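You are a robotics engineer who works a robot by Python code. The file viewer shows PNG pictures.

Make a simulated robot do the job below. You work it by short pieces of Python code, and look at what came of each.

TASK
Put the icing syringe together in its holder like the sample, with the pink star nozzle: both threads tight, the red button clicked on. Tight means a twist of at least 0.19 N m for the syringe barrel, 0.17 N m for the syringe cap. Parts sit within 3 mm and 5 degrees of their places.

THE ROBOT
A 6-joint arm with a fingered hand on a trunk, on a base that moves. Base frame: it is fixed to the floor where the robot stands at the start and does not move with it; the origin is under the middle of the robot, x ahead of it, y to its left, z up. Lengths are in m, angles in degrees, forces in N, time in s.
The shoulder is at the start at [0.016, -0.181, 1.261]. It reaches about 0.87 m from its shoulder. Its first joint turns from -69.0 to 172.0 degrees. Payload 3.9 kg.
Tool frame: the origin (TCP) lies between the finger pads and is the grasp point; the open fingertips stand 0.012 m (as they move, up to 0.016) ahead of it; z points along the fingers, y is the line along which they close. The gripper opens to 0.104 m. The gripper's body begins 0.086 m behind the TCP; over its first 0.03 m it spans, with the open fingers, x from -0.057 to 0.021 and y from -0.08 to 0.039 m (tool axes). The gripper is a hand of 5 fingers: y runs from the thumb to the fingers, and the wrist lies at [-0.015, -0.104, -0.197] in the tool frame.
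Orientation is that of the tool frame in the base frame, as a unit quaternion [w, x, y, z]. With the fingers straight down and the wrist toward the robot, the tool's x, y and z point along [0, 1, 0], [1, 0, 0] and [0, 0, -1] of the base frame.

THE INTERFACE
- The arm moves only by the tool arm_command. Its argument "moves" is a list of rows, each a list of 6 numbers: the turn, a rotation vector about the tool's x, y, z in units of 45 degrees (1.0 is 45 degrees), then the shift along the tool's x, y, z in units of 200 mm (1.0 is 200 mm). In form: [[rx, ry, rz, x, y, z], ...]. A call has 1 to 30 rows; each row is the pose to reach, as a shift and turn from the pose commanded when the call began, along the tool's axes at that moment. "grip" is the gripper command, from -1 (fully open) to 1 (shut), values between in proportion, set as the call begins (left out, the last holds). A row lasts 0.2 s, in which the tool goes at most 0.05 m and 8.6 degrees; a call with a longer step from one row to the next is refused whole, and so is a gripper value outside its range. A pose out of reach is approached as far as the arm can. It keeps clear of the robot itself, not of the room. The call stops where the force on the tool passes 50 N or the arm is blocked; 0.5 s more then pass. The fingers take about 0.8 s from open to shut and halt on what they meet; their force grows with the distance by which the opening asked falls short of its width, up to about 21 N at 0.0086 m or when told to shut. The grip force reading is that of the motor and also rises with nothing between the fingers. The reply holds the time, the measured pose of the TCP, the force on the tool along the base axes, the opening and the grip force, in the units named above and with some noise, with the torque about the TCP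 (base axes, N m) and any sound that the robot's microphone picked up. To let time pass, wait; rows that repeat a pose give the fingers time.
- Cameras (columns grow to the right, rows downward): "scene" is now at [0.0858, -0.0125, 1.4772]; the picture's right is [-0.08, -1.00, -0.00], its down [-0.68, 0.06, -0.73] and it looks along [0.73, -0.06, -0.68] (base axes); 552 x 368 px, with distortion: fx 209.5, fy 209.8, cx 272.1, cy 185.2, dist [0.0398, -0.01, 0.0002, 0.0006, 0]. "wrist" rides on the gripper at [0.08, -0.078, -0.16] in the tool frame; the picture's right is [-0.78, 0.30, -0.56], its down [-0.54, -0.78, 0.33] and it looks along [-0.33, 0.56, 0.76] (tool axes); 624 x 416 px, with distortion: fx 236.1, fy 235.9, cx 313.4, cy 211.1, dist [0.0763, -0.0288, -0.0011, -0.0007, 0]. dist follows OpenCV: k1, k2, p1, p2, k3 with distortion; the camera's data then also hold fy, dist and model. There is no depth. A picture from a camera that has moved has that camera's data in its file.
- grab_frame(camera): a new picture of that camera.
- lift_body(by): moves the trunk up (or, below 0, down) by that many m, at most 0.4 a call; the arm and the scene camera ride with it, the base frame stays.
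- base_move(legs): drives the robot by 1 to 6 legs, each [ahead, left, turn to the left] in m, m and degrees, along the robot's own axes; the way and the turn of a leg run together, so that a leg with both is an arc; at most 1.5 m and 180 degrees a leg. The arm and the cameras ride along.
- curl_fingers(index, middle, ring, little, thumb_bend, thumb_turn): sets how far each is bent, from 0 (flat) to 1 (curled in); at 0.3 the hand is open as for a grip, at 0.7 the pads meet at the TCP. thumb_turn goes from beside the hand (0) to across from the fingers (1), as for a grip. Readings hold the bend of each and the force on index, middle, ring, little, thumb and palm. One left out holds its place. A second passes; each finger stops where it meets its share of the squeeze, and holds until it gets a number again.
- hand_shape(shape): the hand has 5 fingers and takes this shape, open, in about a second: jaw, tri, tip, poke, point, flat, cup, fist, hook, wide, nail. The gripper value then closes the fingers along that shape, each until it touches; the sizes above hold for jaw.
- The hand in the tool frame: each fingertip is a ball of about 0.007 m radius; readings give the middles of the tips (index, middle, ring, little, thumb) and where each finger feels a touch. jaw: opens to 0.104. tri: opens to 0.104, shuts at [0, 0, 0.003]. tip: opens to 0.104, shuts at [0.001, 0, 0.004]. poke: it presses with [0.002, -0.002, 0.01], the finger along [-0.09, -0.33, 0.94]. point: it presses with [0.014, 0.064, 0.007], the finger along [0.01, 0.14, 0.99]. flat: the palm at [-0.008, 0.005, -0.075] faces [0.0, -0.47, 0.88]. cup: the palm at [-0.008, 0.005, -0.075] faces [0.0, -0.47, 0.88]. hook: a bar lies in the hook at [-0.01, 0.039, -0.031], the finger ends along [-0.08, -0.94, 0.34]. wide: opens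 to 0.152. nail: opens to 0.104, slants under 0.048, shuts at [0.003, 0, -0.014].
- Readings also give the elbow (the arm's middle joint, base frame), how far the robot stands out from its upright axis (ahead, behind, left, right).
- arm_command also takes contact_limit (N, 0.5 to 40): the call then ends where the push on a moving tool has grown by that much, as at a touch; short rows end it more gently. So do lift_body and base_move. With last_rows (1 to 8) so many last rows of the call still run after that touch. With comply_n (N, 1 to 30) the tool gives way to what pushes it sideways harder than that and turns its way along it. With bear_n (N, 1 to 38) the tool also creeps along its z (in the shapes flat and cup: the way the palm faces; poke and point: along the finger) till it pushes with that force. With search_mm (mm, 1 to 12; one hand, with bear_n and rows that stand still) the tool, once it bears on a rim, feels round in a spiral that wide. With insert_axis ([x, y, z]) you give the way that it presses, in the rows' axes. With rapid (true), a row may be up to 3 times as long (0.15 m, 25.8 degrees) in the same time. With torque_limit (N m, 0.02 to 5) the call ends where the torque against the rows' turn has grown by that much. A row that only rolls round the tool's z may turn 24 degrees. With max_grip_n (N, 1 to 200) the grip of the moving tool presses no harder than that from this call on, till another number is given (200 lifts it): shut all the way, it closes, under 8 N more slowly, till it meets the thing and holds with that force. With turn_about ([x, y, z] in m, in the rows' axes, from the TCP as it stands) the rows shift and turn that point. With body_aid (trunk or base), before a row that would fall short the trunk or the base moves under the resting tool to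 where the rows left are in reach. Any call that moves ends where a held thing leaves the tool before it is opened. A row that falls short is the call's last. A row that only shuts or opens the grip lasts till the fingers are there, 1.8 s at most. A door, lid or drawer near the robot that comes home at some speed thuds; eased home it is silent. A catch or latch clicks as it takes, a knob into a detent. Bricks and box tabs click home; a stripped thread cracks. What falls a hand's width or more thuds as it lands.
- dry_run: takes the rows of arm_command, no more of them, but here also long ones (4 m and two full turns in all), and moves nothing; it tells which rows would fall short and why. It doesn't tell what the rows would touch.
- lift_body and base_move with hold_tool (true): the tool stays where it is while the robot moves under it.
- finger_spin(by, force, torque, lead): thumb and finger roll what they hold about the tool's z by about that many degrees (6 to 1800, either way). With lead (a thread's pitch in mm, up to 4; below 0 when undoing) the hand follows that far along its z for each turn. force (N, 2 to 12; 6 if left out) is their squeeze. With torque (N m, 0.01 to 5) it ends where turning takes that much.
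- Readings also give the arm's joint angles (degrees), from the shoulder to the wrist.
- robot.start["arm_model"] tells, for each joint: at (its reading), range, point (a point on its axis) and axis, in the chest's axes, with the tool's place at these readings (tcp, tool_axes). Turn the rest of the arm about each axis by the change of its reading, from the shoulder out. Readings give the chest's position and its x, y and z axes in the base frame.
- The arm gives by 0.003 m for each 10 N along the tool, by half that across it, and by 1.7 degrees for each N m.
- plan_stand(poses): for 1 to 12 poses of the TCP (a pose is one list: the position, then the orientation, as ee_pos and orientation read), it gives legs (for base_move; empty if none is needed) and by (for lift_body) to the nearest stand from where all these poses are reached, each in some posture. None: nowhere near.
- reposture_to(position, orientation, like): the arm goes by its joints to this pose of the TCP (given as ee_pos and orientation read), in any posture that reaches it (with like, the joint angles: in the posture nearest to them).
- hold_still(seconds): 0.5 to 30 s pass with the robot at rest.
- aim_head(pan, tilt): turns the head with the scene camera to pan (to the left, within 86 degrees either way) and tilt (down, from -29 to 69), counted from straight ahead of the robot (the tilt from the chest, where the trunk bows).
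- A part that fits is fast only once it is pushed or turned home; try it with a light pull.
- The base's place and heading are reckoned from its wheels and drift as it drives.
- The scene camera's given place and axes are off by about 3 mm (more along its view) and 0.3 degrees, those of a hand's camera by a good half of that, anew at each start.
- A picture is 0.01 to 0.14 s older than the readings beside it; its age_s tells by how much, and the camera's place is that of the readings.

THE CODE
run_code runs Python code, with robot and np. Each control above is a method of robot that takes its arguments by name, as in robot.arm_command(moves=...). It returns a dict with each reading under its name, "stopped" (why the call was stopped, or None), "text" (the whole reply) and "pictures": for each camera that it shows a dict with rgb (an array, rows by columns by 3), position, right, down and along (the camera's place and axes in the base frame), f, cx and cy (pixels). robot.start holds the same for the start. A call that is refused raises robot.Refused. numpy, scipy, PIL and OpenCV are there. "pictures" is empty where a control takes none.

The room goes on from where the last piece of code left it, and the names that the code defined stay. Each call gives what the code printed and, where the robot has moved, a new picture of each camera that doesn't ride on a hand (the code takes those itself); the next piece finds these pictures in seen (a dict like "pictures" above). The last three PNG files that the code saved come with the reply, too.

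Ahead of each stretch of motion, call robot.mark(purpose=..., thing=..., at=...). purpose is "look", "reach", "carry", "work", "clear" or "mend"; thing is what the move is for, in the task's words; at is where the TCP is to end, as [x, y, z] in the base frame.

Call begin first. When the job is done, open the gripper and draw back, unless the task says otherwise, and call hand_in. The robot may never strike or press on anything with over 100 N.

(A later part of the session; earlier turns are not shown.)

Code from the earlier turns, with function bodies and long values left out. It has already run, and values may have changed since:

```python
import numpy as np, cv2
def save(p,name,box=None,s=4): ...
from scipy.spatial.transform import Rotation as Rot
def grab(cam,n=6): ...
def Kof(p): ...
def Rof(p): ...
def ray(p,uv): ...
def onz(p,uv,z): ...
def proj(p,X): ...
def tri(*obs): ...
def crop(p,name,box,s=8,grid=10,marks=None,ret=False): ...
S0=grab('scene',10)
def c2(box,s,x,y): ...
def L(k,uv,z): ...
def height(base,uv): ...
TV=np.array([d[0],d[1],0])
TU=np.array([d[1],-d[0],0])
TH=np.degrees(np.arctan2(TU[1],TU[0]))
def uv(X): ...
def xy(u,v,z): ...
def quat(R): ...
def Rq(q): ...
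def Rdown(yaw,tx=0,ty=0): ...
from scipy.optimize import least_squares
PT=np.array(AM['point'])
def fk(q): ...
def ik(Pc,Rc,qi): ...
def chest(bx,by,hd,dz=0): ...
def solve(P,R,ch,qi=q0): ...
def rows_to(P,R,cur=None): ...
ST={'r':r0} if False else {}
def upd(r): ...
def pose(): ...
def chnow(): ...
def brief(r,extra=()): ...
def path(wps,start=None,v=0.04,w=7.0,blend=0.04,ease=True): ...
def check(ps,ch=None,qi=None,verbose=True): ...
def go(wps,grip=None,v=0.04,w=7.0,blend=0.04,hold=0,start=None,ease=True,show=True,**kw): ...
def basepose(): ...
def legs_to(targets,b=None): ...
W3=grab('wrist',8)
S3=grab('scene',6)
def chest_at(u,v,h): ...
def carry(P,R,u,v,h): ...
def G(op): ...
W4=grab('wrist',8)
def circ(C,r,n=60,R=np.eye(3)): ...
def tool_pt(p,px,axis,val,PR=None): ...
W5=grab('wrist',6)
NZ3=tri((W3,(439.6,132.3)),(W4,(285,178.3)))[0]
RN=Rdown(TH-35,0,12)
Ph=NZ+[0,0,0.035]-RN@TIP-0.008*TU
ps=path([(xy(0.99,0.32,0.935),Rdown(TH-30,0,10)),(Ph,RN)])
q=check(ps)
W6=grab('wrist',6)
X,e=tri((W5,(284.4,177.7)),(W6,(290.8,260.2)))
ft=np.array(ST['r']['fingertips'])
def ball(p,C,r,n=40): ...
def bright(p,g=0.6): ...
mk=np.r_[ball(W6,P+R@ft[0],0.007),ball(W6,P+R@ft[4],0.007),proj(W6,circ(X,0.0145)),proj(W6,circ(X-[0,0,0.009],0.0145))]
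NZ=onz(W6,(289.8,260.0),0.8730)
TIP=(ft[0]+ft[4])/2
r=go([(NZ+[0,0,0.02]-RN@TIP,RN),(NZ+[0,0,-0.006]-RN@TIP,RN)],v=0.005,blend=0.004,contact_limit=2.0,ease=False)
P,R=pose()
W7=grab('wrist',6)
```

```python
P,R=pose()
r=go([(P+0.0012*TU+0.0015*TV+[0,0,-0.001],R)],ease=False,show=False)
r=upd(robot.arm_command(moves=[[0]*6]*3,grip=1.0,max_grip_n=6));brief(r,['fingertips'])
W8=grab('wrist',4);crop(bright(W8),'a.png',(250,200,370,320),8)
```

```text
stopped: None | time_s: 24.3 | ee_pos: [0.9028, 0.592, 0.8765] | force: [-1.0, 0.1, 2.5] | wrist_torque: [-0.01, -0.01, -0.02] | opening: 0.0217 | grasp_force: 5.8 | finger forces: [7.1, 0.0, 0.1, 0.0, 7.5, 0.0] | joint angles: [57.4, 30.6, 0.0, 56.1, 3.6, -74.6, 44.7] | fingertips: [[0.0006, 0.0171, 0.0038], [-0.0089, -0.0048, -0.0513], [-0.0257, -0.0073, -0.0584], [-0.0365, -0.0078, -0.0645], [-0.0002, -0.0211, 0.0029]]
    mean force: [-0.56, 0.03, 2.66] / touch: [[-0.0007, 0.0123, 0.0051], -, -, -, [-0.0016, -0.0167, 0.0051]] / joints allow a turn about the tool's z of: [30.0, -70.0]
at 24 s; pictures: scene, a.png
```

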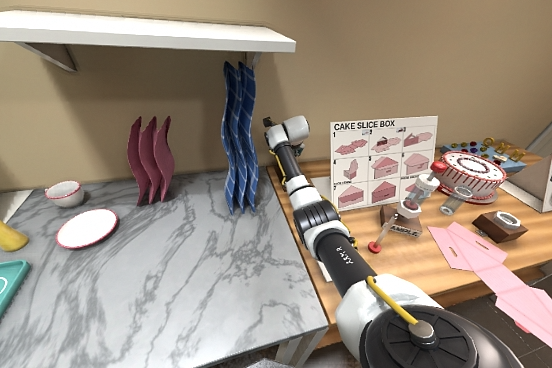

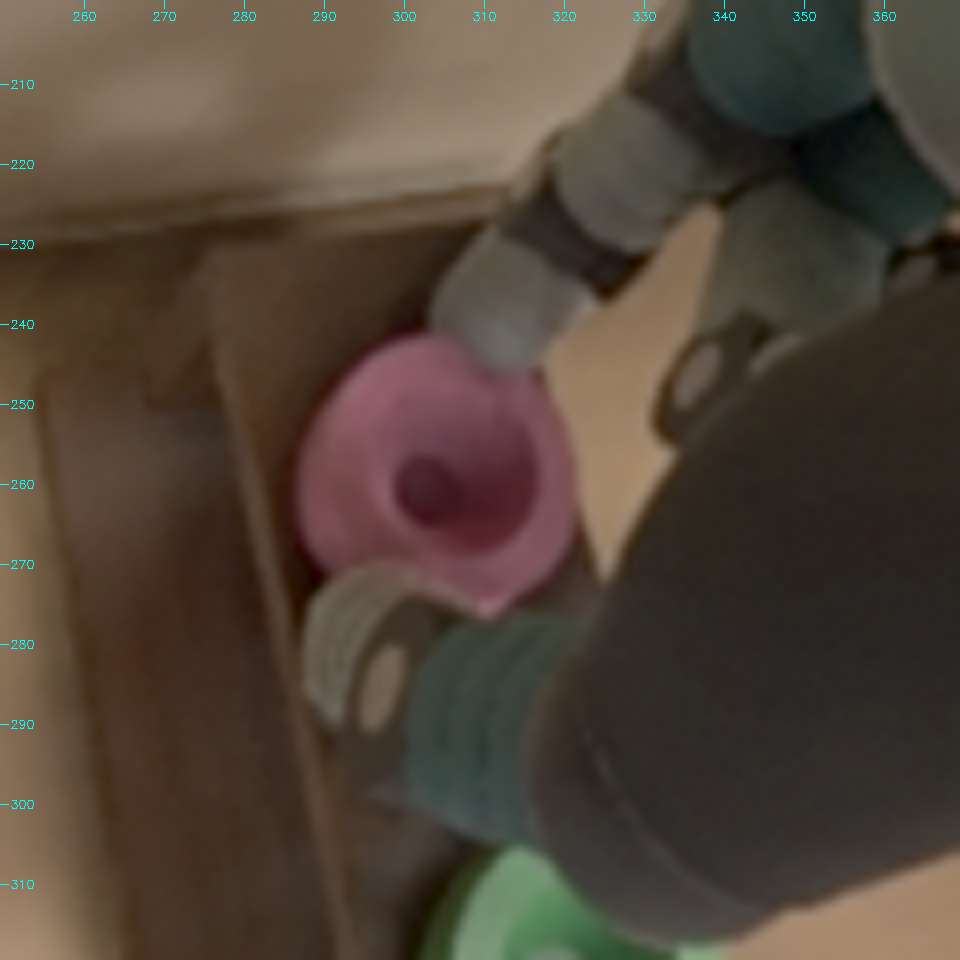

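```python
P,R=pose()
r=upd(robot.arm_command(moves=[[0]*6]*2,grip=G(0.031)));brief(r,['fingertips'])
r=go([(P+[0,0,-0.003],R)],start=(P,R),ease=False,hold=2);print(r['fingertips'])
```

```text
stopped: None | time_s: 25.9 | ee_pos: [0.9029, 0.5921, 0.8763] | force: [-0.1, 0.2, 2.5] | wrist_torque: [-0.01, 0.03, 0.01] | opening: 0.0337 | grasp_force: 5.5 | finger forces: [0.7, 0.1, 0.1, 0.0, 1.2, 0.0] | joint angles: [57.4, 30.6, 0.0, 56.1, 3.6, -74.6, 44.7] | fingertips: [[0.0009, 0.0225, 0.0039], [-0.0086, -0.0044, -0.0496], [-0.0233, -0.0083, -0.0564], [-0.0345, -0.0083, -0.0639], [0.0002, -0.0262, 0.0033]]
    mean force: [-0.04, -0.17, 2.54] / touch: [[-0.0038, 0.0228, 0.0105], -, -, -, [-0.0049, -0.0279, 0.011]] / joints allow a turn about the tool's z of: [30.0, -70.0]
stopped: None | time_s: 27.0 | ee_pos: [0.9026, 0.593, 0.8745] | force: [0.0, 1.0, 4.5] | wrist_torque: [0.02, 0.03, 0.02] | opening: 0.0316 | grasp_force: 1.5 | finger forces: [2.4, 0.0, 0.0, 0.1, 2.2, 0.0] | joint angles: [57.4, 30.5, 0.0, 55.9, 3.5, -74.3, 44.8]
    mean force: [-0.07, 0.03, 4.55] / touch: [[-0.0049, 0.0201, 0.0106], -, -, -, [-0.0048, -0.0244, 0.0113]] / joints allow a turn about the tool's z of: [40.0, -70.0]
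[[-0.0004, 0.0202, 0.0027], [-0.009, -0.0042, -0.0496], [-0.0251, -0.007, -0.0583], [-0.0345, -0.0083, -0.0639], [-0.0011, -0.022, 0.0022]]
at 27 s; pictures: scene
```

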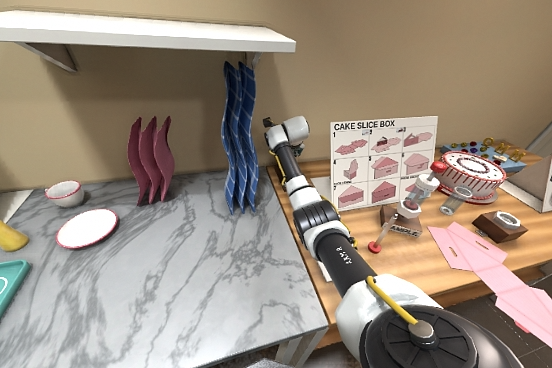

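```python
r=upd(robot.arm_command(moves=[[0]*6]*3,grip=1.0,max_grip_n=4));brief(r,['fingertips'])
P,R=pose();PgN=P.copy()
robot.mark(purpose='carry',thing='pink star nozzle',at=[0.6485,-0.118,0.885])
r=go([(P+[0,0,0.014],R)],v=0.005,hold=1);print(r['fingertips'])
W8=grab('wrist',4);crop(bright(W8),'a.png',(250,200,370,320),8)
```

```text
stopped: None | time_s: 27.9 | ee_pos: [0.9026, 0.5928, 0.8748] | force: [0.5, -0.1, 4.7] | wrist_torque: [-0.04, 0.01, -0.03] | opening: 0.0261 | grasp_force: 3.8 | finger forces: [5.3, 0.0, 0.1, 0.0, 4.9, 0.0] | joint angles: [57.4, 30.5, 0.0, 55.9, 3.5, -74.4, 44.7] | fingertips: [[-0.0008, 0.0183, 0.0045], [-0.0085, -0.0031, -0.054], [-0.0243, -0.0055, -0.0626], [-0.0362, -0.0058, -0.0684], [0.0003, -0.021, 0.0032]]
    mean force: [-0.09, -0.27, 4.68] / touch: [[-0.0028, 0.0164, 0.0072], -, -, -, [-0.002, -0.0176, 0.0059]] / joints allow a turn about the tool's z of: [40.0, -70.0]
stopped: None | time_s: 29.2 | ee_pos: [0.9034, 0.5926, 0.8862] | force: [0.3, -0.4, 0.4] | wrist_torque: [0.04, 0.03, -0.03] | opening: 0.0248 | grasp_force: 2.6 | finger forces: [2.4, 0.1, 0.0, 0.1, 2.4, 0.1] | joint angles: [58.2, 30.7, 0.0, 56.8, 3.6, -76.0, 44.4]
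    touch: [[-0.0006, 0.0135, 0.0038], -, -, -, [-0.0002, -0.0151, 0.0032]] / joints allow a turn about the tool's z of: [40.0, -70.0]
[[-0.0008, 0.0183, 0.0045], [-0.0085, -0.0031, -0.054], [-0.026, -0.0059, -0.0607], [-0.0357, -0.0076, -0.0672], [0.0003, -0.021, 0.0032]]
at 29 s; pictures: scene, a.png
```

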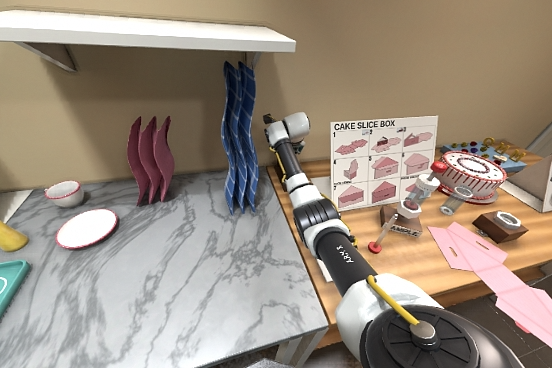

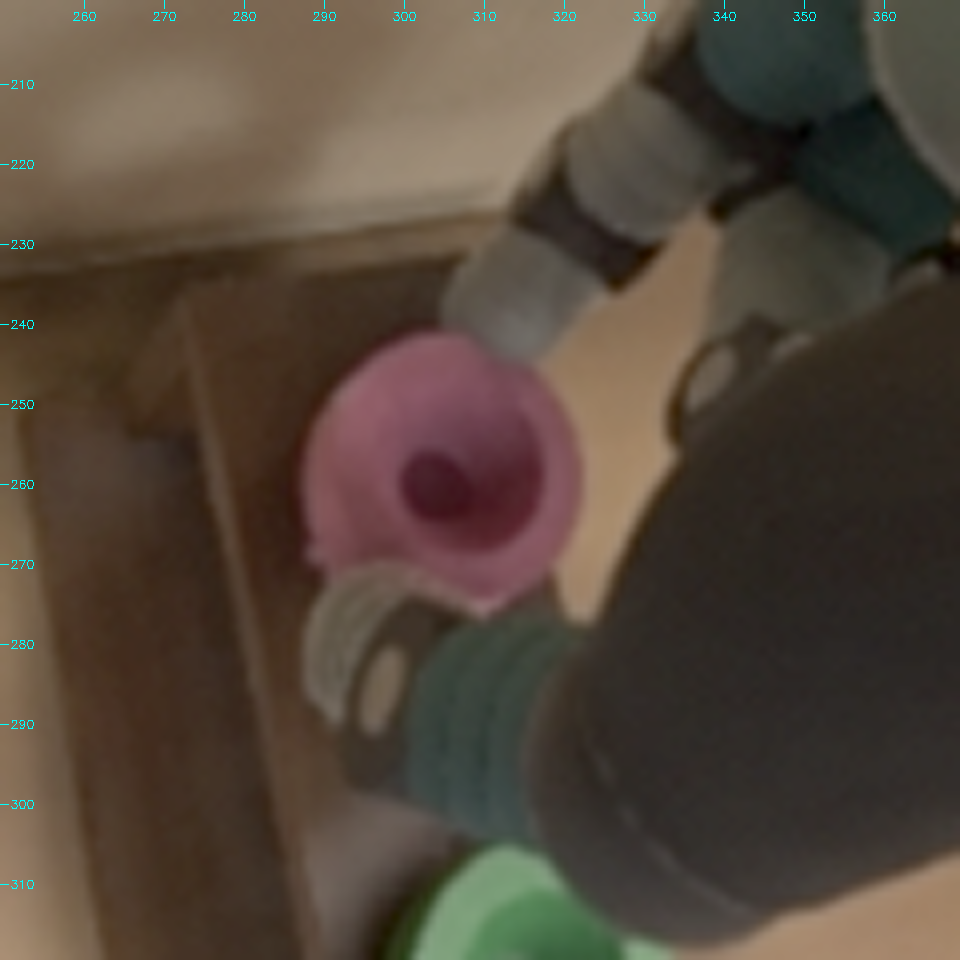

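```python
CH_LOW=(chnow()[0]-np.r_[basepose()[:2],0],chnow()[1],basepose()[2])
def chest_gen(u,v,h,low):
    if low:
        Rz=Rot.from_euler('z',TH+h-CH_LOW[2],degrees=True).as_matrix();return xy(u,v,0)+Rz@CH_LOW[0],Rz@CH_LOW[1]
    b=xy(u,v,0);return chest(b[0],b[1],TH+h)
def yawrange(P,ch,y0,qi=[50,10,0,70,0,-80,0]):
    q0_,e,_=solve(P,Rdown(TH+y0),ch,qi)
    if e>1e-3: return None
    out=[]
    for s in (-1,1):
        q=q0_;y=y0
        while abs(y-y0)<200:
            q2,e,_=solve(P,Rdown(TH+y+10*s),ch,q)
            if e>1e-3 or q2[3]<15 or q2[1]<-20 or q2[1]>78 or abs(q2[5])>110: break
            q=q2;y+=10*s
        out.append(y)
    return out
for low in (1,0):
  for st in [(0.03,0.0,0),(0.05,0.05,10),(0.1,0.12,0),(0.1,0.12,15),(0.03,-0.05,15),(0.14,0.18,0)]:
    ch=chest_gen(*st,low);sh=uv(ch[0]+ch[1]@PT[1]);res=[]
    for P in [(0.59,-0.295,0.89),(0.59,-0.295,0.96),(0.59,-0.295,1.11),(0.705,-0.214,0.9),(0.62,0.156,0.95)]:
        y0=np.round(np.degrees(np.arctan2(P[1]-sh[1],P[0]-sh[0])),-1)
        res.append(yawrange(xy(*P),ch,y0))
    print(low,st,sh.round(2),[None if x is None else [int(y) for y in x] for x in res])
```

```text
1 (0.03, 0.0, 0) [ 0.08 -0.18  1.14] [[-70, 60], [-10, -10], None, [-90, 80], None]
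1 (0.05, 0.05, 10) [ 0.13 -0.12  1.14] [[-40, -10], [-20, -20], None, [-70, 70], None]
1 (0.1, 0.12, 0) [ 0.15 -0.06  1.14] [[-40, 70], [-30, 60], None, [-80, 60], None]
1 (0.1, 0.12, 15) [ 0.19 -0.04  1.14] [None, None, None, [-40, 80], None]
1 (0.03, -0.05, 15) [ 0.12 -0.21  1.14] [[-20, 90], [-10, 20], None, [-70, 80], None]
1 (0.14, 0.18, 0) [ 0.19 -0.    1.14] [None, None, None, [-70, 60], None]
0 (0.03, 0.0, 0) [ 0.05 -0.19  1.26] [[-110, 100], [-90, 70], [-10, -10], [-70, 50], None]
0 (0.05, 0.05, 10) [ 0.1  -0.13  1.26] [[-90, 90], [-70, 80], [-20, 70], [-100, 70], None]
0 (0.1, 0.12, 0) [ 0.12 -0.07  1.26] [[-100, 80], [-80, 70], [-30, 50], [-110, 70], None]
0 (0.1, 0.12, 15) [ 0.17 -0.05  1.26] [None, None, None, [-100, 90], None]
0 (0.03, -0.05, 15) [ 0.1  -0.22  1.26] [[-80, 100], [-60, 90], None, [-90, 80], None]
0 (0.14, 0.18, 0) [ 0.16 -0.01  1.26] [[-100, 80], [-80, -10], [-40, -30], [-120, 70], None]
at 29 s; pictures: none, as the robot has not moved
```

```python
def yawset(P,ch,ys=range(-130,131,10)):
    ok=[];q=np.array([50,10,0,70,0,-80,0.])
    for y in ys:
        best=None
        for qi in (q,np.array([50,10,0,70,0,-70,-y*0.9])):
            q2,e,_=solve(P,Rdown(TH+y),ch,qi)
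            if e<1e-3 and q2[3]>15 and -20<q2[1]<76 and abs(q2[5])<110 and abs(q2[4])<130: best=q2;break
        if best is not None: ok.append(y);q=best
    runs=[]
    for y in ok:
        if runs and y-runs[-1][1]==10: runs[-1][1]=y
        else: runs.append([y,y])
    return runs
for st in [(0.03,0.0,10),(0.03,0.04,10),(0.05,0.08,5),(0.03,0.0,18),(0.0,0.0,14)]:
    ch=chest_gen(*st,0);sh=uv(ch[0]+ch[1]@PT[1])
    print(st,sh.round(2),[yawset(xy(*P),ch) for P in [(0.59,-0.295,0.89),(0.59,-0.295,0.96),(0.59,-0.295,1.11),(0.705,-0.214,0.9),(0.62,0.156,0.95)]])
```

```text
(0.03, 0.0, 10) [ 0.08 -0.18  1.26] [[[-90, 90]], [[-70, 80]], [[0, 60]], [[-80, 70]], [[90, 100]]]
(0.03, 0.04, 10) [ 0.08 -0.14  1.26] [[[-100, 90]], [[-70, 80]], [[-10, 60]], [[-90, 60]], [[70, 110]]]
(0.05, 0.08, 5) [ 0.08 -0.1   1.26] [[[-100, 90]], [[-80, 80]], [[-10, 50]], [[-90, 60]], [[80, 120]]]
(0.03, 0.0, 18) [ 0.1  -0.17  1.26] [[[-80, 100]], [[-50, 0], [50, 100]], [[-20, -20], [60, 80]], [[-100, 80]], [[50, 120]]]
(0.0, 0.0, 14) [ 0.06 -0.18  1.26] [[[-90, 100]], [[-70, 90]], [[-10, 60]], [[-80, 60]], [[60, 100]]]
at 29 s; pictures: none, as the robot has not moved
```

```python
print('sample top',tri((S0,(194,164.8)),(S3,(382.5,141.5))))
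P,R=pose()
r=go([(P+[0,0,0.055],R),(P+[0,0,0.095]-0.04*TU,R)],grip=1.0,max_grip_n=5,v=0.025,blend=0.02);print(r['fingertips'])
W9=grab('wrist',4);crop(bright(W9),'a.png',(250,200,370,320),8)
```

```text
sample top (array([0.6623, 0.2017, 1.0548]), [0.0019, 0.0019])
stopped: None | time_s: 31.1 | ee_pos: [0.8623, 0.583, 0.9808] | force: [0.0, 0.4, -0.5] | wrist_torque: [0.01, 0.0, 0.0] | opening: 0.0249 | grasp_force: 2.9 | finger forces: [2.4, 0.1, 0.1, 0.0, 2.5, 0.0] | joint angles: [58.8, 34.3, 0.0, 74.5, 6.7, -94.3, 44.2]
    touch: [[0.0, 0.0132, 0.0039], -, -, -, [0.0008, -0.0153, 0.003]] / joints allow a turn about the tool's z of: [60.0, -90.0]
[[-0.0008, 0.0183, 0.0045], [-0.0085, -0.0031, -0.054], [-0.026, -0.0059, -0.0607], [-0.0357, -0.0076, -0.0672], [0.0003, -0.021, 0.0032]]
at 31 s; pictures: scene, a.png
```

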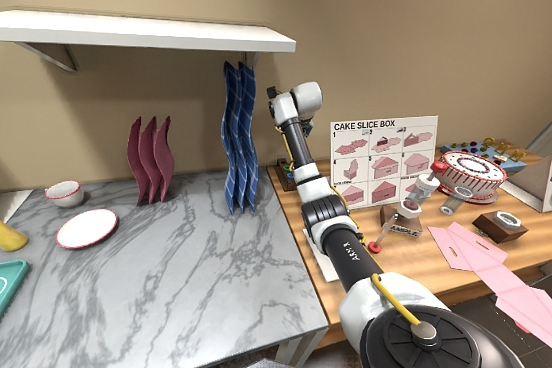

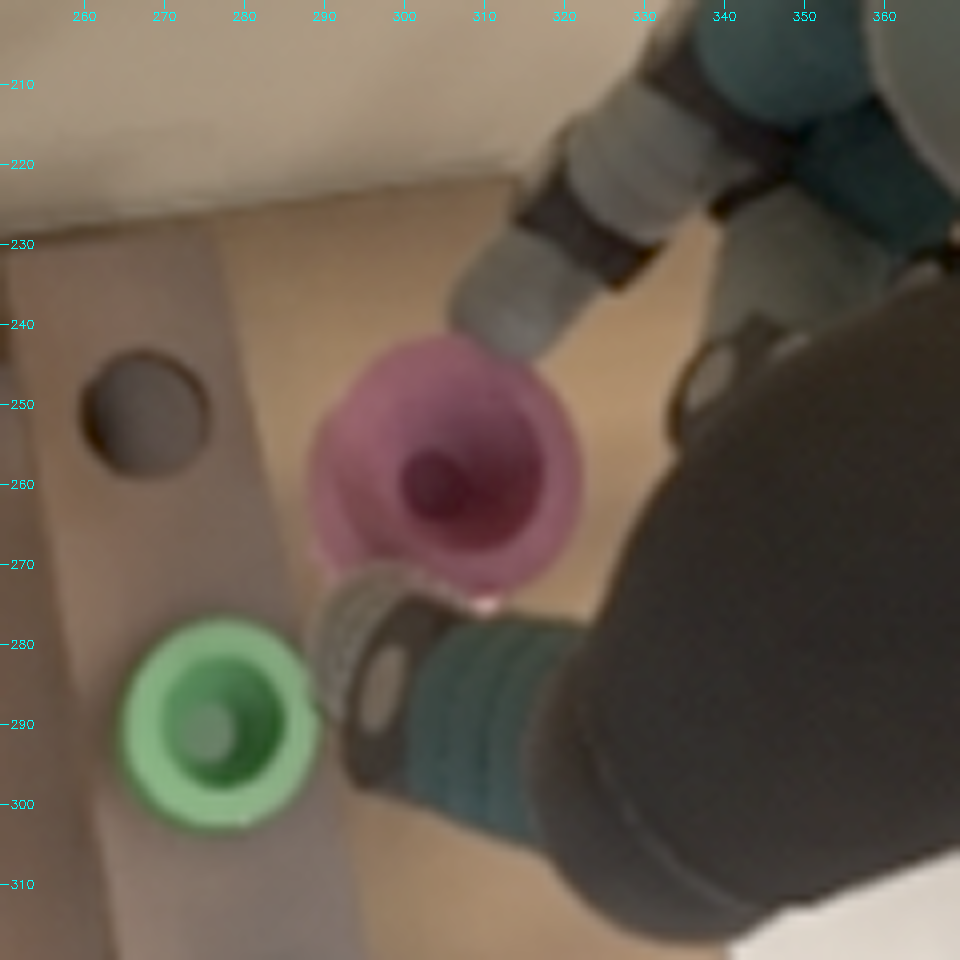

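```python
h=basepose()[2]-TH
r=upd(robot.base_move(legs=legs_to([(0.0,0.57,h)])));brief(r,['robot x, y, heading'])
print(uv(pose()[0]))
if not r['stopped']:
    r=upd(robot.lift_body(by=0.16));brief(r,['chest position','trunk travel left (down, up)'])
print(uv(pose()[0]),uv(np.array(r['elbow'])))
cp,ca=chnow();print('shoulder',uv(cp+ca@PT[1]),uv(np.r_[basepose()[:2],0]))
print(pose()[1].T@np.array([0,0,-1]))
```

```text
stopped: None | time_s: 33.4 | ee_pos: [0.659, 0.5161, 0.9809] | force: [0.2, -0.2, -0.1] | wrist_torque: [0.0, 0.01, 0.0] | opening: 0.0249 | grasp_force: 3.1 | finger forces: [2.4, 0.0, 0.1, 0.1, 2.4, 0.0] | joint angles: [58.6, 34.3, 0.0, 74.6, 6.7, -94.1, 44.3] | robot x, y, heading: [-0.159, 0.5439, 40.0]
    touch: [[-0.0009, 0.0134, 0.0037], -, -, -, [0.0, -0.0146, 0.0031]]
[0.7773 0.3107 0.9809]
stopped: None | time_s: 36.0 | ee_pos: [0.6579, 0.5167, 1.1395] | force: [0.3, 0.4, 0.4] | wrist_torque: [0.01, 0.03, 0.0] | opening: 0.0249 | grasp_force: 2.8 | finger forces: [2.4, 0.0, 0.0, 0.0, 2.5, 0.0] | joint angles: [57.7, 30.6, 0.0, 64.5, 2.2, -88.6, 42.5] | chest position: [-0.1719, 0.5261, 1.3011] | trunk travel left (down, up): [-0.405, 0.052]
    touch: [[-0.0009, 0.0123, 0.0033], -, -, -, [-0.0006, -0.0149, 0.0033]]
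[0.7764 0.3115 1.1395] [0.3915 0.3606 1.1678]
shoulder [0.0903 0.4081 1.3018] [-0.0001  0.5666  0.    ]
[-0.2108  0.0004  0.9775]
at 36 s; pictures: scene
```

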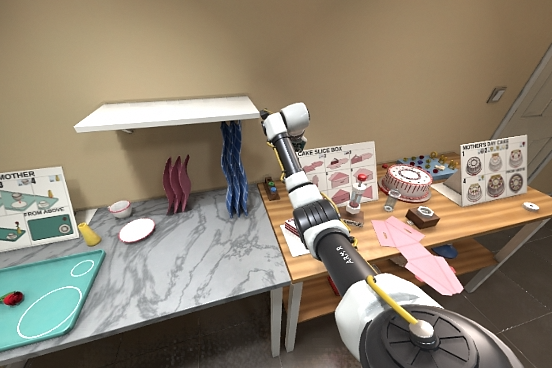

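```python
for st in [(0.04,0.07,10),(0.04,0.03,12)]:
    ch=chest_at(*st);sh=uv(ch[0]+ch[1]@PT[1])
    print(st,sh.round(2),[yawset(xy(*P),ch) for P in [(0.59,-0.295,0.89),(0.59,-0.295,0.96),(0.59,-0.295,1.11),(0.705,-0.214,0.9),(0.62,0.156,0.95)]])
r=upd(robot.base_move(legs=legs_to([(0.04,0.05,11)])));brief(r,['robot x, y, heading'])
print(uv(np.r_[basepose()[:2],0]),uv(pose()[0]))
r=upd(robot.aim_head(pan=-25,tilt=45))
S4=grab('scene',8);W10=grab('wrist',8);save(S4,'a.png',None,2.5);save(W10,'b.png',None,2)
```

```text
(0.04, 0.07, 10) [ 0.09 -0.11  1.3 ] [[[-110, 100]], [[-90, 90]], [[-30, 70]], [[-90, 60]], [[60, 120]]]
(0.04, 0.03, 12) [ 0.1  -0.14  1.3 ] [[[-100, 100]], [[-80, 90]], [[-20, 70]], [[-90, 70]], [[70, 110]]]
stopped: None | time_s: 40.0 | ee_pos: [0.8176, -0.1421, 1.1417] | force: [-0.8, -1.1, 0.2] | wrist_torque: [0.02, 0.01, 0.01] | opening: 0.0249 | grasp_force: 2.7 | finger forces: [2.4, 0.0, 0.0, 0.0, 2.4, 0.1] | joint angles: [57.8, 30.4, 0.0, 64.8, 2.0, -88.9, 42.5] | robot x, y, heading: [0.0318, 0.0685, 27.3]
    touch: [[-0.0003, 0.0129, 0.0049], -, -, -, [0.0001, -0.0149, 0.0023]]
[0.0497 0.0568 0.    ] [ 0.745  -0.3656  1.1417]
at 41 s; pictures: scene, a.png, b.png
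```

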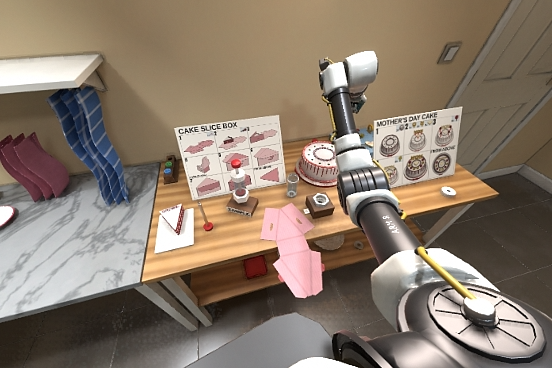

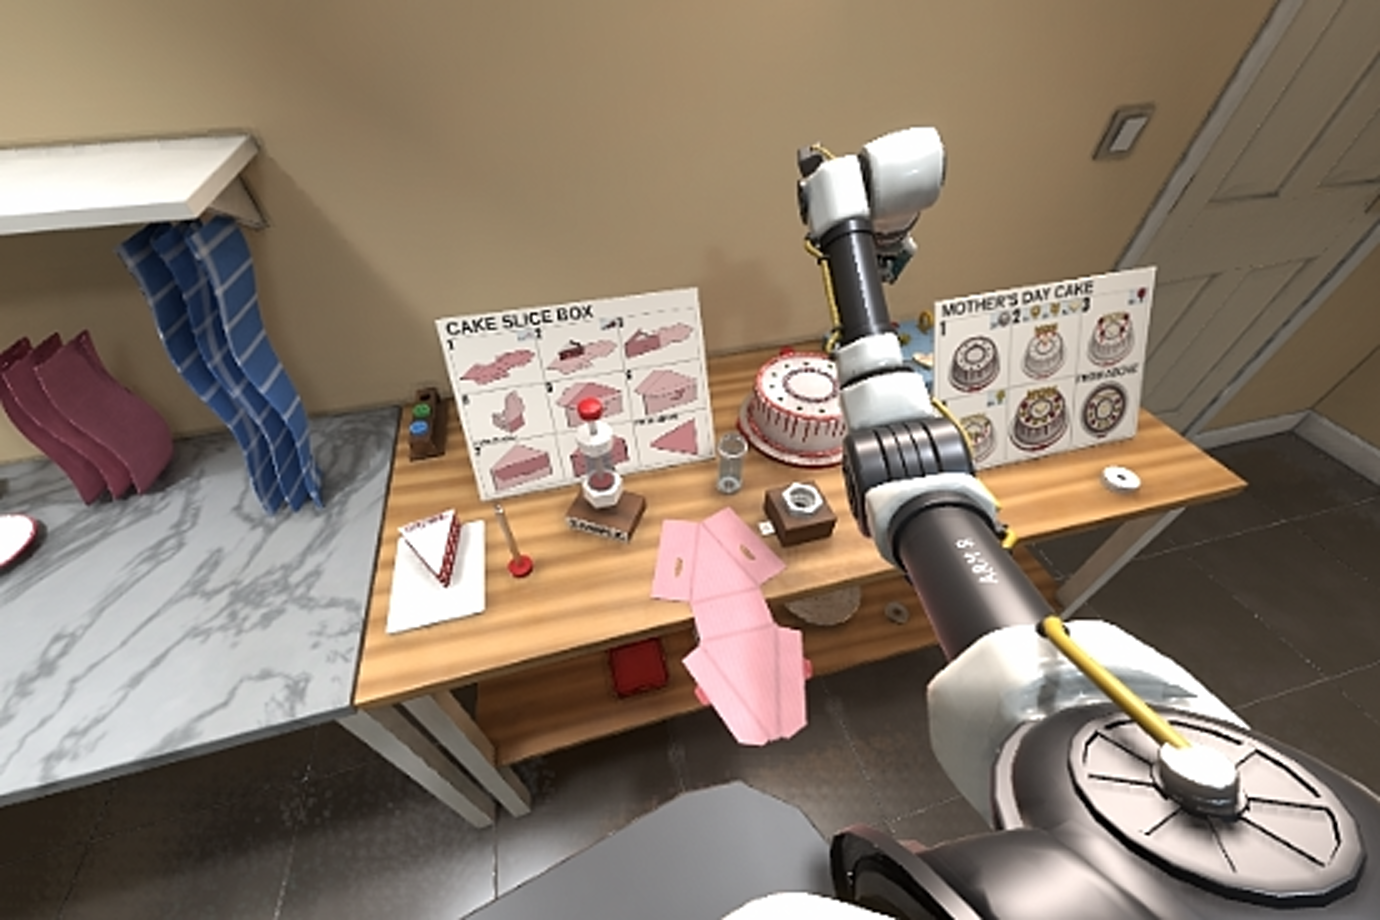

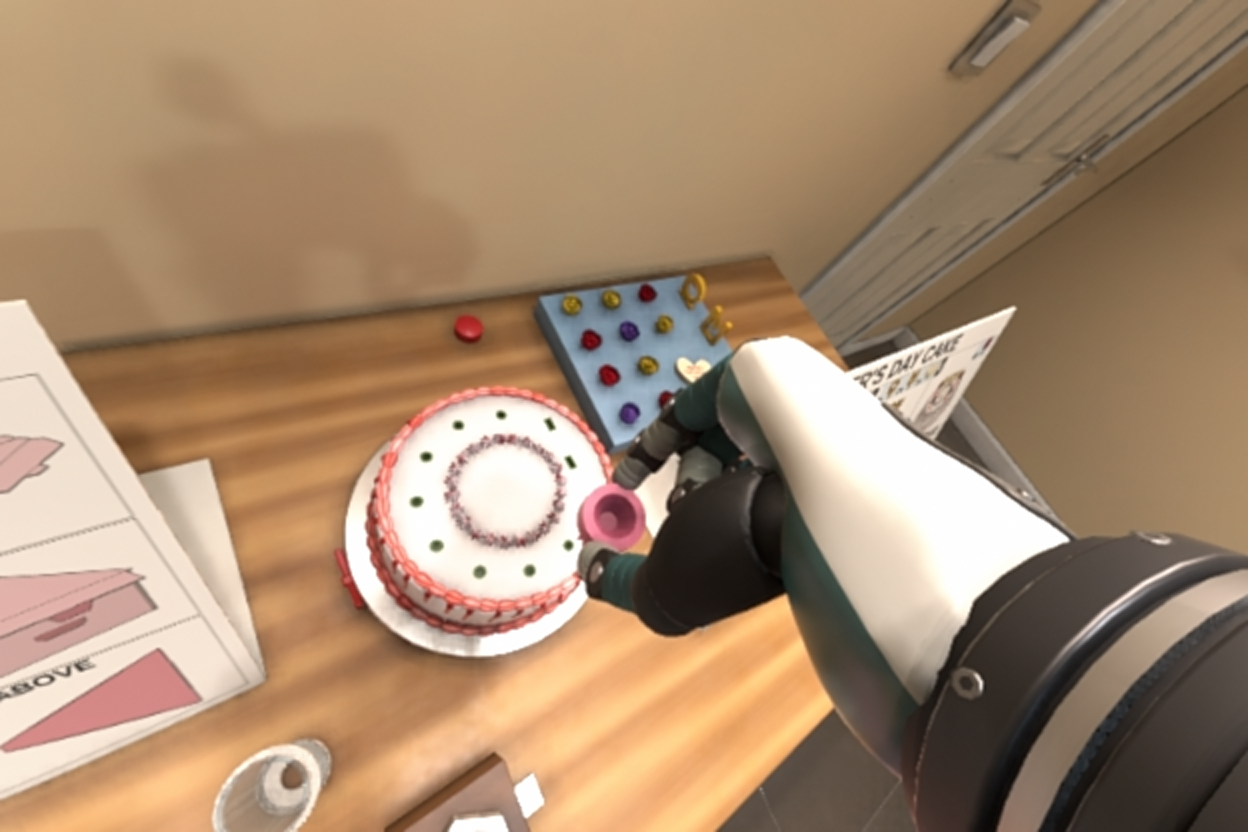

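```python
crop(S4,'a.png',(275,165,345,225),14)
H=onz(S4,(320.3,198.7),0.882);print(uv(H))
robot.mark(purpose='carry',thing='pink star nozzle',at=list(H+[0,0,0.01]))
RN2=Rdown(TH-15,0,12)
wp=[(H+[0,0,0.13]-0.02*TU+0.0*TV,RN2)]
check(path(wp),verbose=3)
r=go(wp,v=0.035)
W11=grab('wrist',8);save(W11,'b.png',None,2)
```

```text
[ 0.607  -0.2823  0.882 ]
0 [ 0.737 -0.36   1.133] [ 54.  32.   0.  68.   6. -89.  42.] 0.0 elb [ 0.37 -0.24  1.16] wr [ 0.62 -0.32  1.32]
3 [ 0.666 -0.323  1.076] [ 29.  43.   0.  96.  26. -88.  46.] 0.0 elb [ 0.28 -0.31  1.1 ] wr [ 0.55 -0.32  1.27]
6 [ 0.596 -0.287  1.019] [  1.  61.   0. 113.  41. -69.  54.] 0.0 elb [ 0.18 -0.39  1.14] wr [ 0.48 -0.31  1.21]
7 [ 0.587 -0.282  1.012] [ -3.  64.   0. 115.  42. -65.  56.] 0.0 elb [ 0.18 -0.4   1.15] wr [ 0.47 -0.31  1.2 ]
stopped: None | time_s: 44.1 | ee_pos: [0.6432, -0.1067, 1.0125] | force: [-0.2, -0.5, 0.1] | wrist_torque: [0.02, -0.01, -0.02] | opening: 0.0239 | grasp_force: 2.7 | finger forces: [2.8, 0.0, 0.1, 0.0, 2.9, 0.0] | joint angles: [-1.7, 61.8, 0.0, 115.4, 41.1, -67.4, 55.3]
    touch: [[0.0001, 0.0138, 0.0037], -, -, -, [-0.0006, -0.014, 0.0031]] / joints allow a turn about the tool's z of: [50.0, -110.0]
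at 44 s; pictures: scene, a.png, b.png
```

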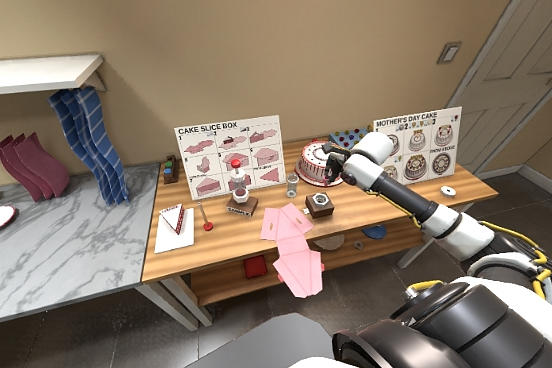

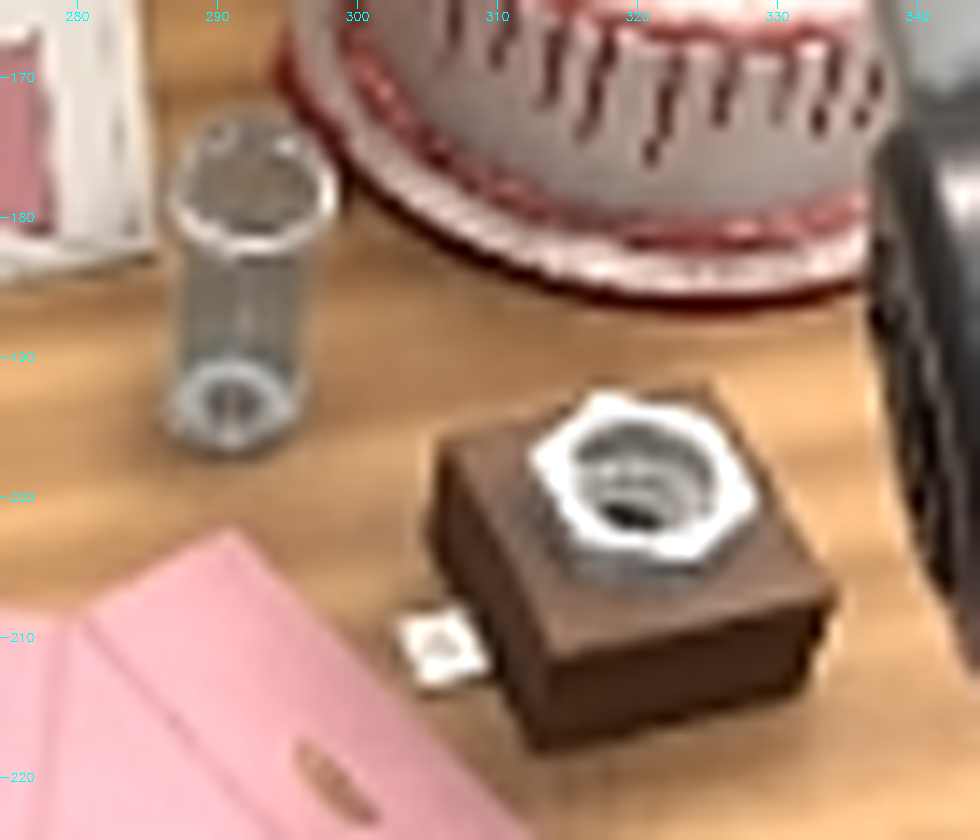

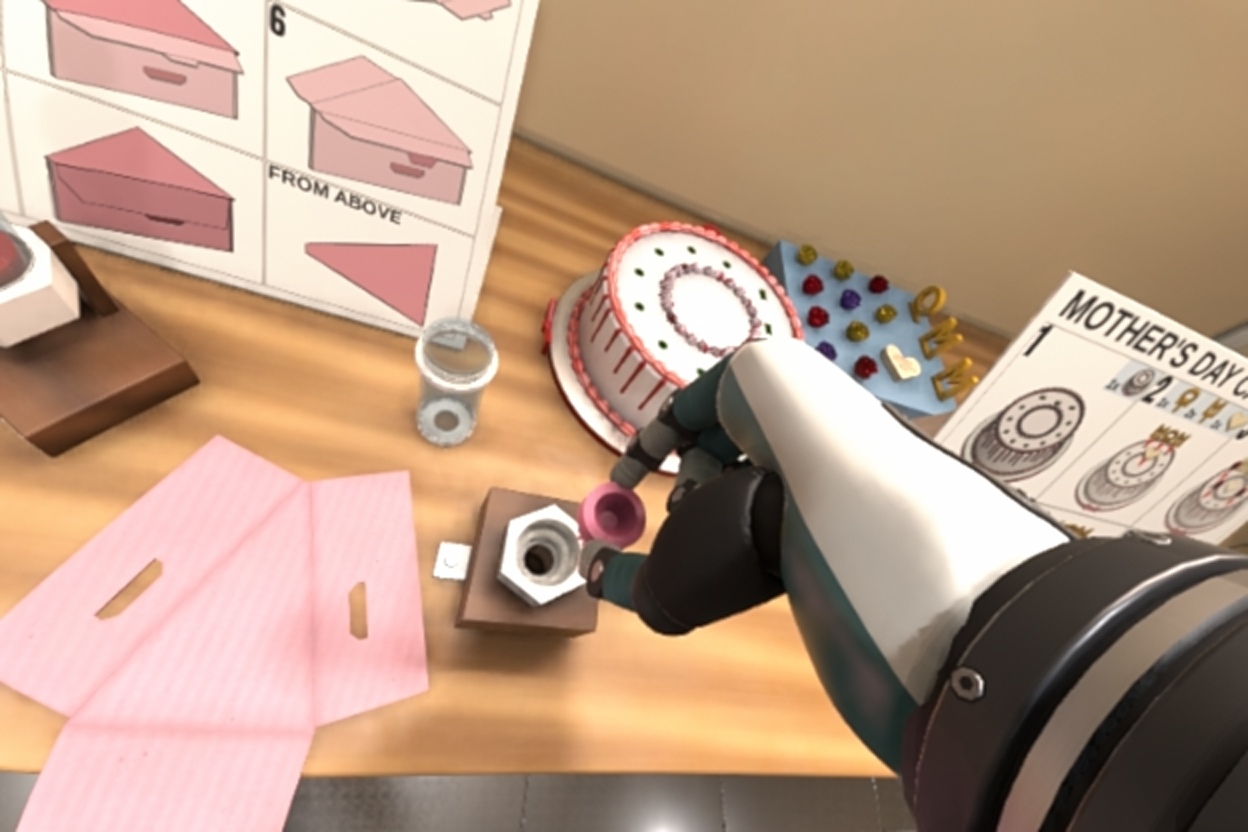

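```python
crop(W11,'a.png',(225,235,325,325),12)
crop(W11,'b.png',(190,145,270,235),12)
crop(W10,'c.png',(90,355,290,416),7)
S5=grab('scene',8)
```

```text
at 44 s; pictures: a.png, b.png, c.png
```

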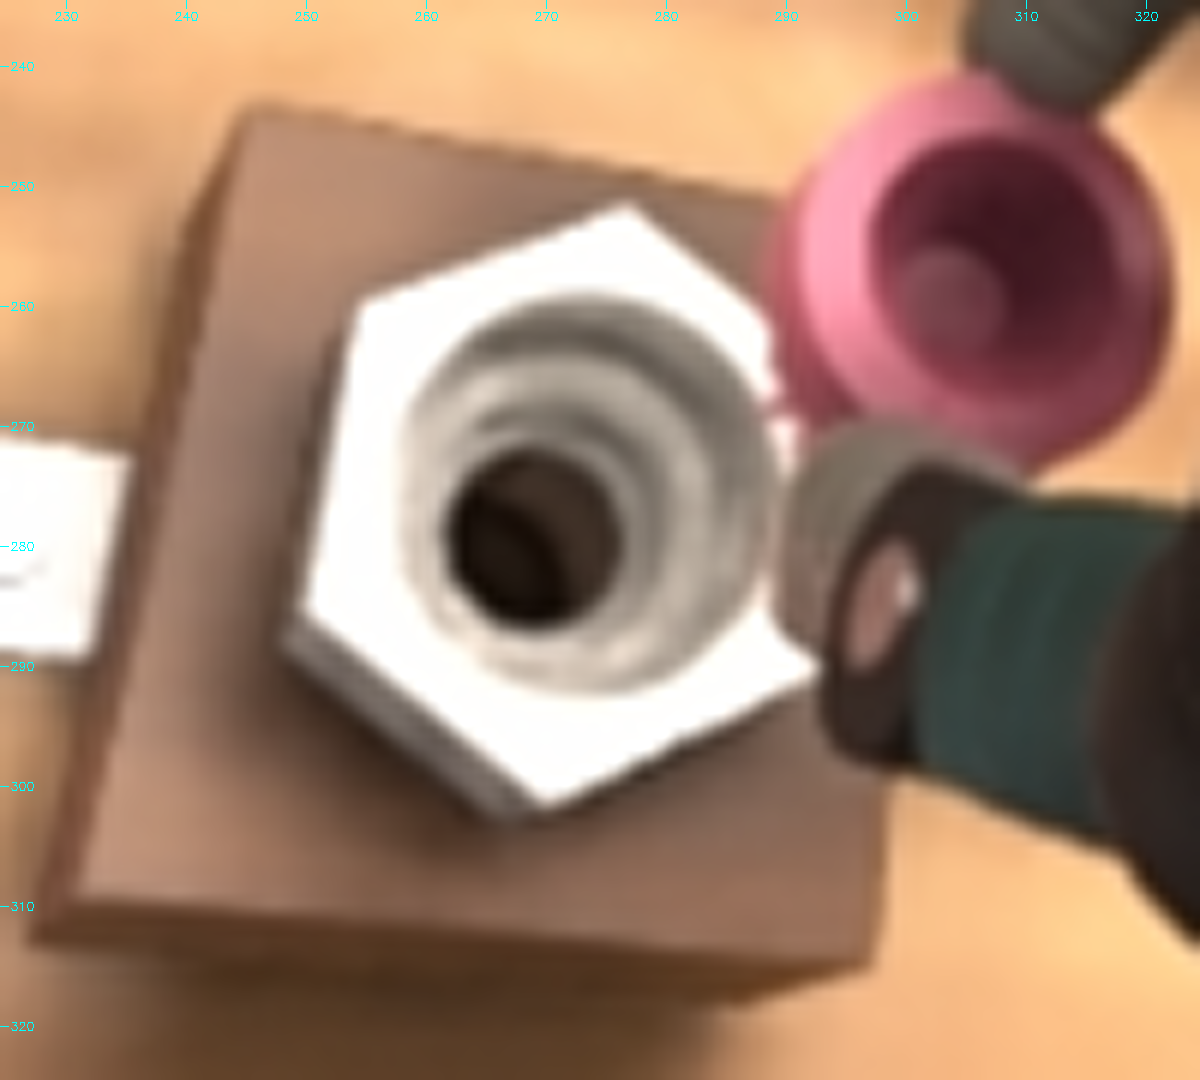

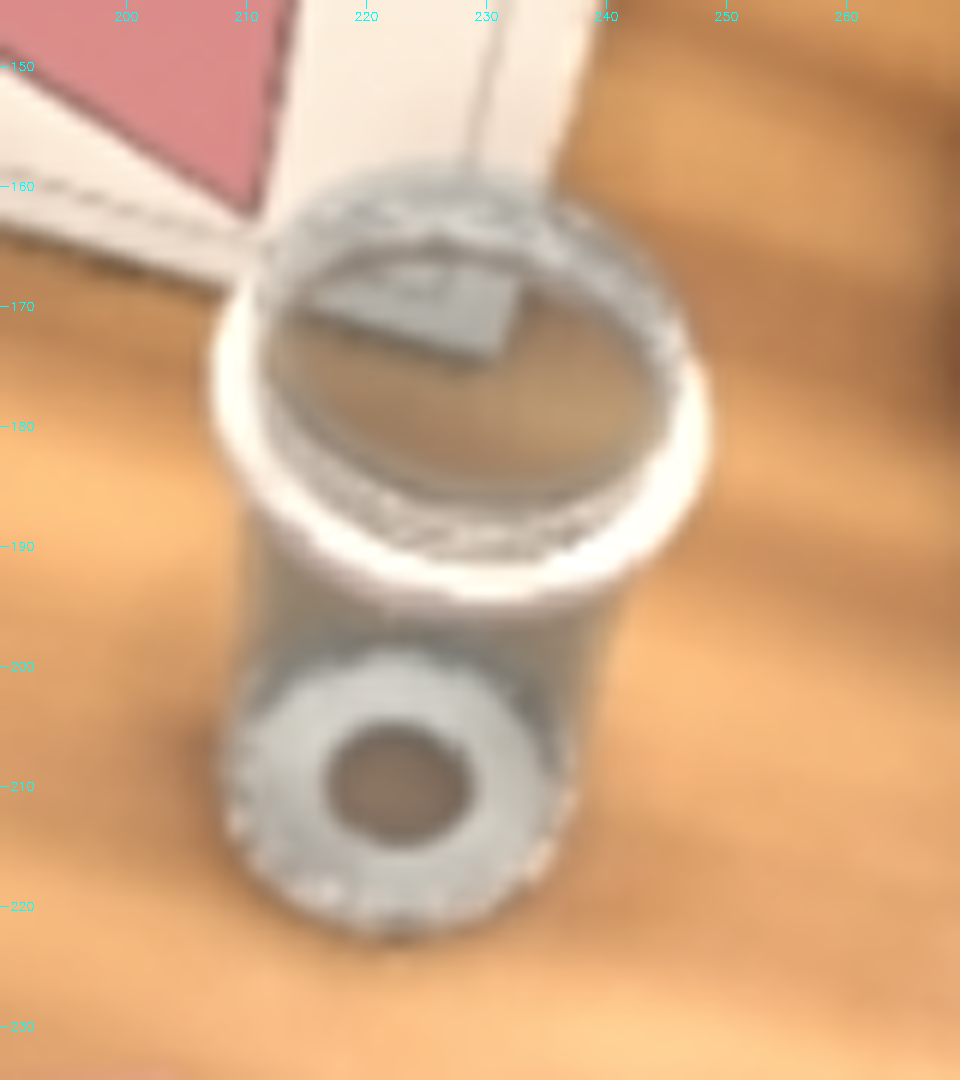

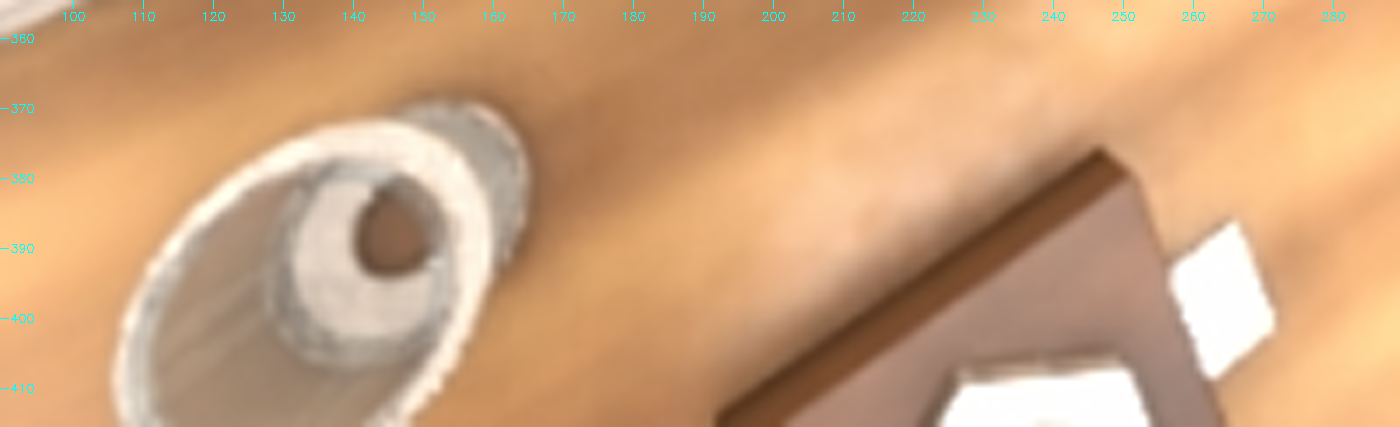

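```python
from scipy.ndimage import map_coordinates,gaussian_filter
print('hole',uv(tri((W10,(146.7,387)),(W11,(222.7,209.8)))[0]),tri((W10,(146.7,387)),(W11,(222.7,209.8)))[1])
X,e=tri((W10,(226.7,407.7)),(W11,(276.7,251.3)));print('hex',uv(X),e)
hexpx=[(276.7,251.3),(254.3,259.8),(249.5,285.3),(270,302)]
for z in [0.876,0.88,0.884]:
    pts=np.array([uv(onz(W11,p,z)) for p in hexpx]);print(z,(pts[0]+pts[3])/2,np.linalg.norm(np.diff(pts,axis=0),axis=1))
def edgepts(p,C,r,sign,chan=None,span=2.5,n=72,R=np.eye(3),angs=None,minmag=4):
    im=p['rgb'].astype(float); g=im.mean(2) if chan is None else im@np.array(chan,float)
    A=proj(p,circ(C,r,n,R));B=proj(p,circ(C,r*1.02,n,R));T=np.roll(A,-1,0)-np.roll(A,1,0)
    N=np.c_[T[:,1],-T[:,0]];N/=np.linalg.norm(N,axis=1)[:,None];N*=np.sign((N*(B-A)).sum(1))[:,None]
    ts=np.arange(-span,span+.01,0.1);out=[]
    for i in range(n):
        if angs is not None and not angs(A[i]): continue
        xs=A[i]+ts[:,None]*N[i]
        if xs.min()<2 or xs[:,0].max()>g.shape[1]-3 or xs[:,1].max()>g.shape[0]-3: continue
        f=lambda s: map_coordinates(g,[(xs+s*N[i])[:,1],(xs+s*N[i])[:,0]],order=3,mode='nearest',prefilter=False)
        d=(f(0.5)-f(-0.5)); d=np.abs(d) if sign==0 else sign*d
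        k=np.argmax(d)
        if 0<k<len(ts)-1 and d[k]>minmag: out.append(xs[k])
    return np.array(out)
def fitcirc(obs,C,r,fixz=False,fixr=False):
    rays=[(np.array(p['position']),np.array([ray(p,q)[1] for q in pts])) for p,pts in obs]
    def un(x): return np.array([x[0],x[1],C[2] if fixz else x[2]]),(r if fixr else x[3])
    def f(x):
        c,rr=un(x);res=[]
        for o,D in rays:
            X=o+D*((c[2]-o[2])/D[:,2])[:,None];res+=list(np.linalg.norm(X[:,:2]-c[:2],axis=1)-rr)
        return np.array(res)
    s=least_squares(f,np.r_[C,r],loss='soft_l1',f_scale=0.0004);c,rr=un(s.x);return c,rr,float(np.median(np.abs(s.fun)))
H=onz(W11,(273.5,275.6),0.88)
ep=edgepts(W11,H,0.021,+1,angs=lambda a:a[0]<287);H,rH,e=fitcirc([(W11,ep)],H,0.021,fixz=True);print(uv(H),rH,e)
crop(W11,'a.png',(225,235,325,325),12,marks=np.r_[ep])
B0=tri((W10,(146.7,387)),(W11,(222.7,209.8)))[0]
Bt=tri((W11,(228,175.5)),(W10,(133,401)));print(uv(Bt[0]),Bt[1]);Bt=Bt[0]
crop(W11,'b.png',(190,145,270,235),12,marks=np.r_[proj(W11,circ(Bt,0.0225)),proj(W11,circ(B0,0.021))])
crop(W10,'c.png',(90,355,190,416),12,marks=np.r_[proj(W10,circ(Bt,0.0225)),proj(W10,circ(B0,0.021))])
```

```text
hole [ 0.7064 -0.1993  0.8228] [0.0007, 0.0007]
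hex [ 0.634  -0.2826  0.8804] [0.0004, 0.0004]
0.876 [ 0.6027 -0.2845  0.876 ] [0.0325 0.0324 0.0328]
0.88 [ 0.6017 -0.2836  0.88  ] [0.0321 0.032  0.0324]
0.884 [ 0.6006 -0.2827  0.884 ] [0.0317 0.0315 0.032 ]
[ 0.6016 -0.284   0.88  ] 0.021137676013422042 0.00011336750942032153
[ 0.7048 -0.1996  0.922 ] [0.0003, 0.0003]
at 44 s; pictures: a.png, b.png, c.png
```

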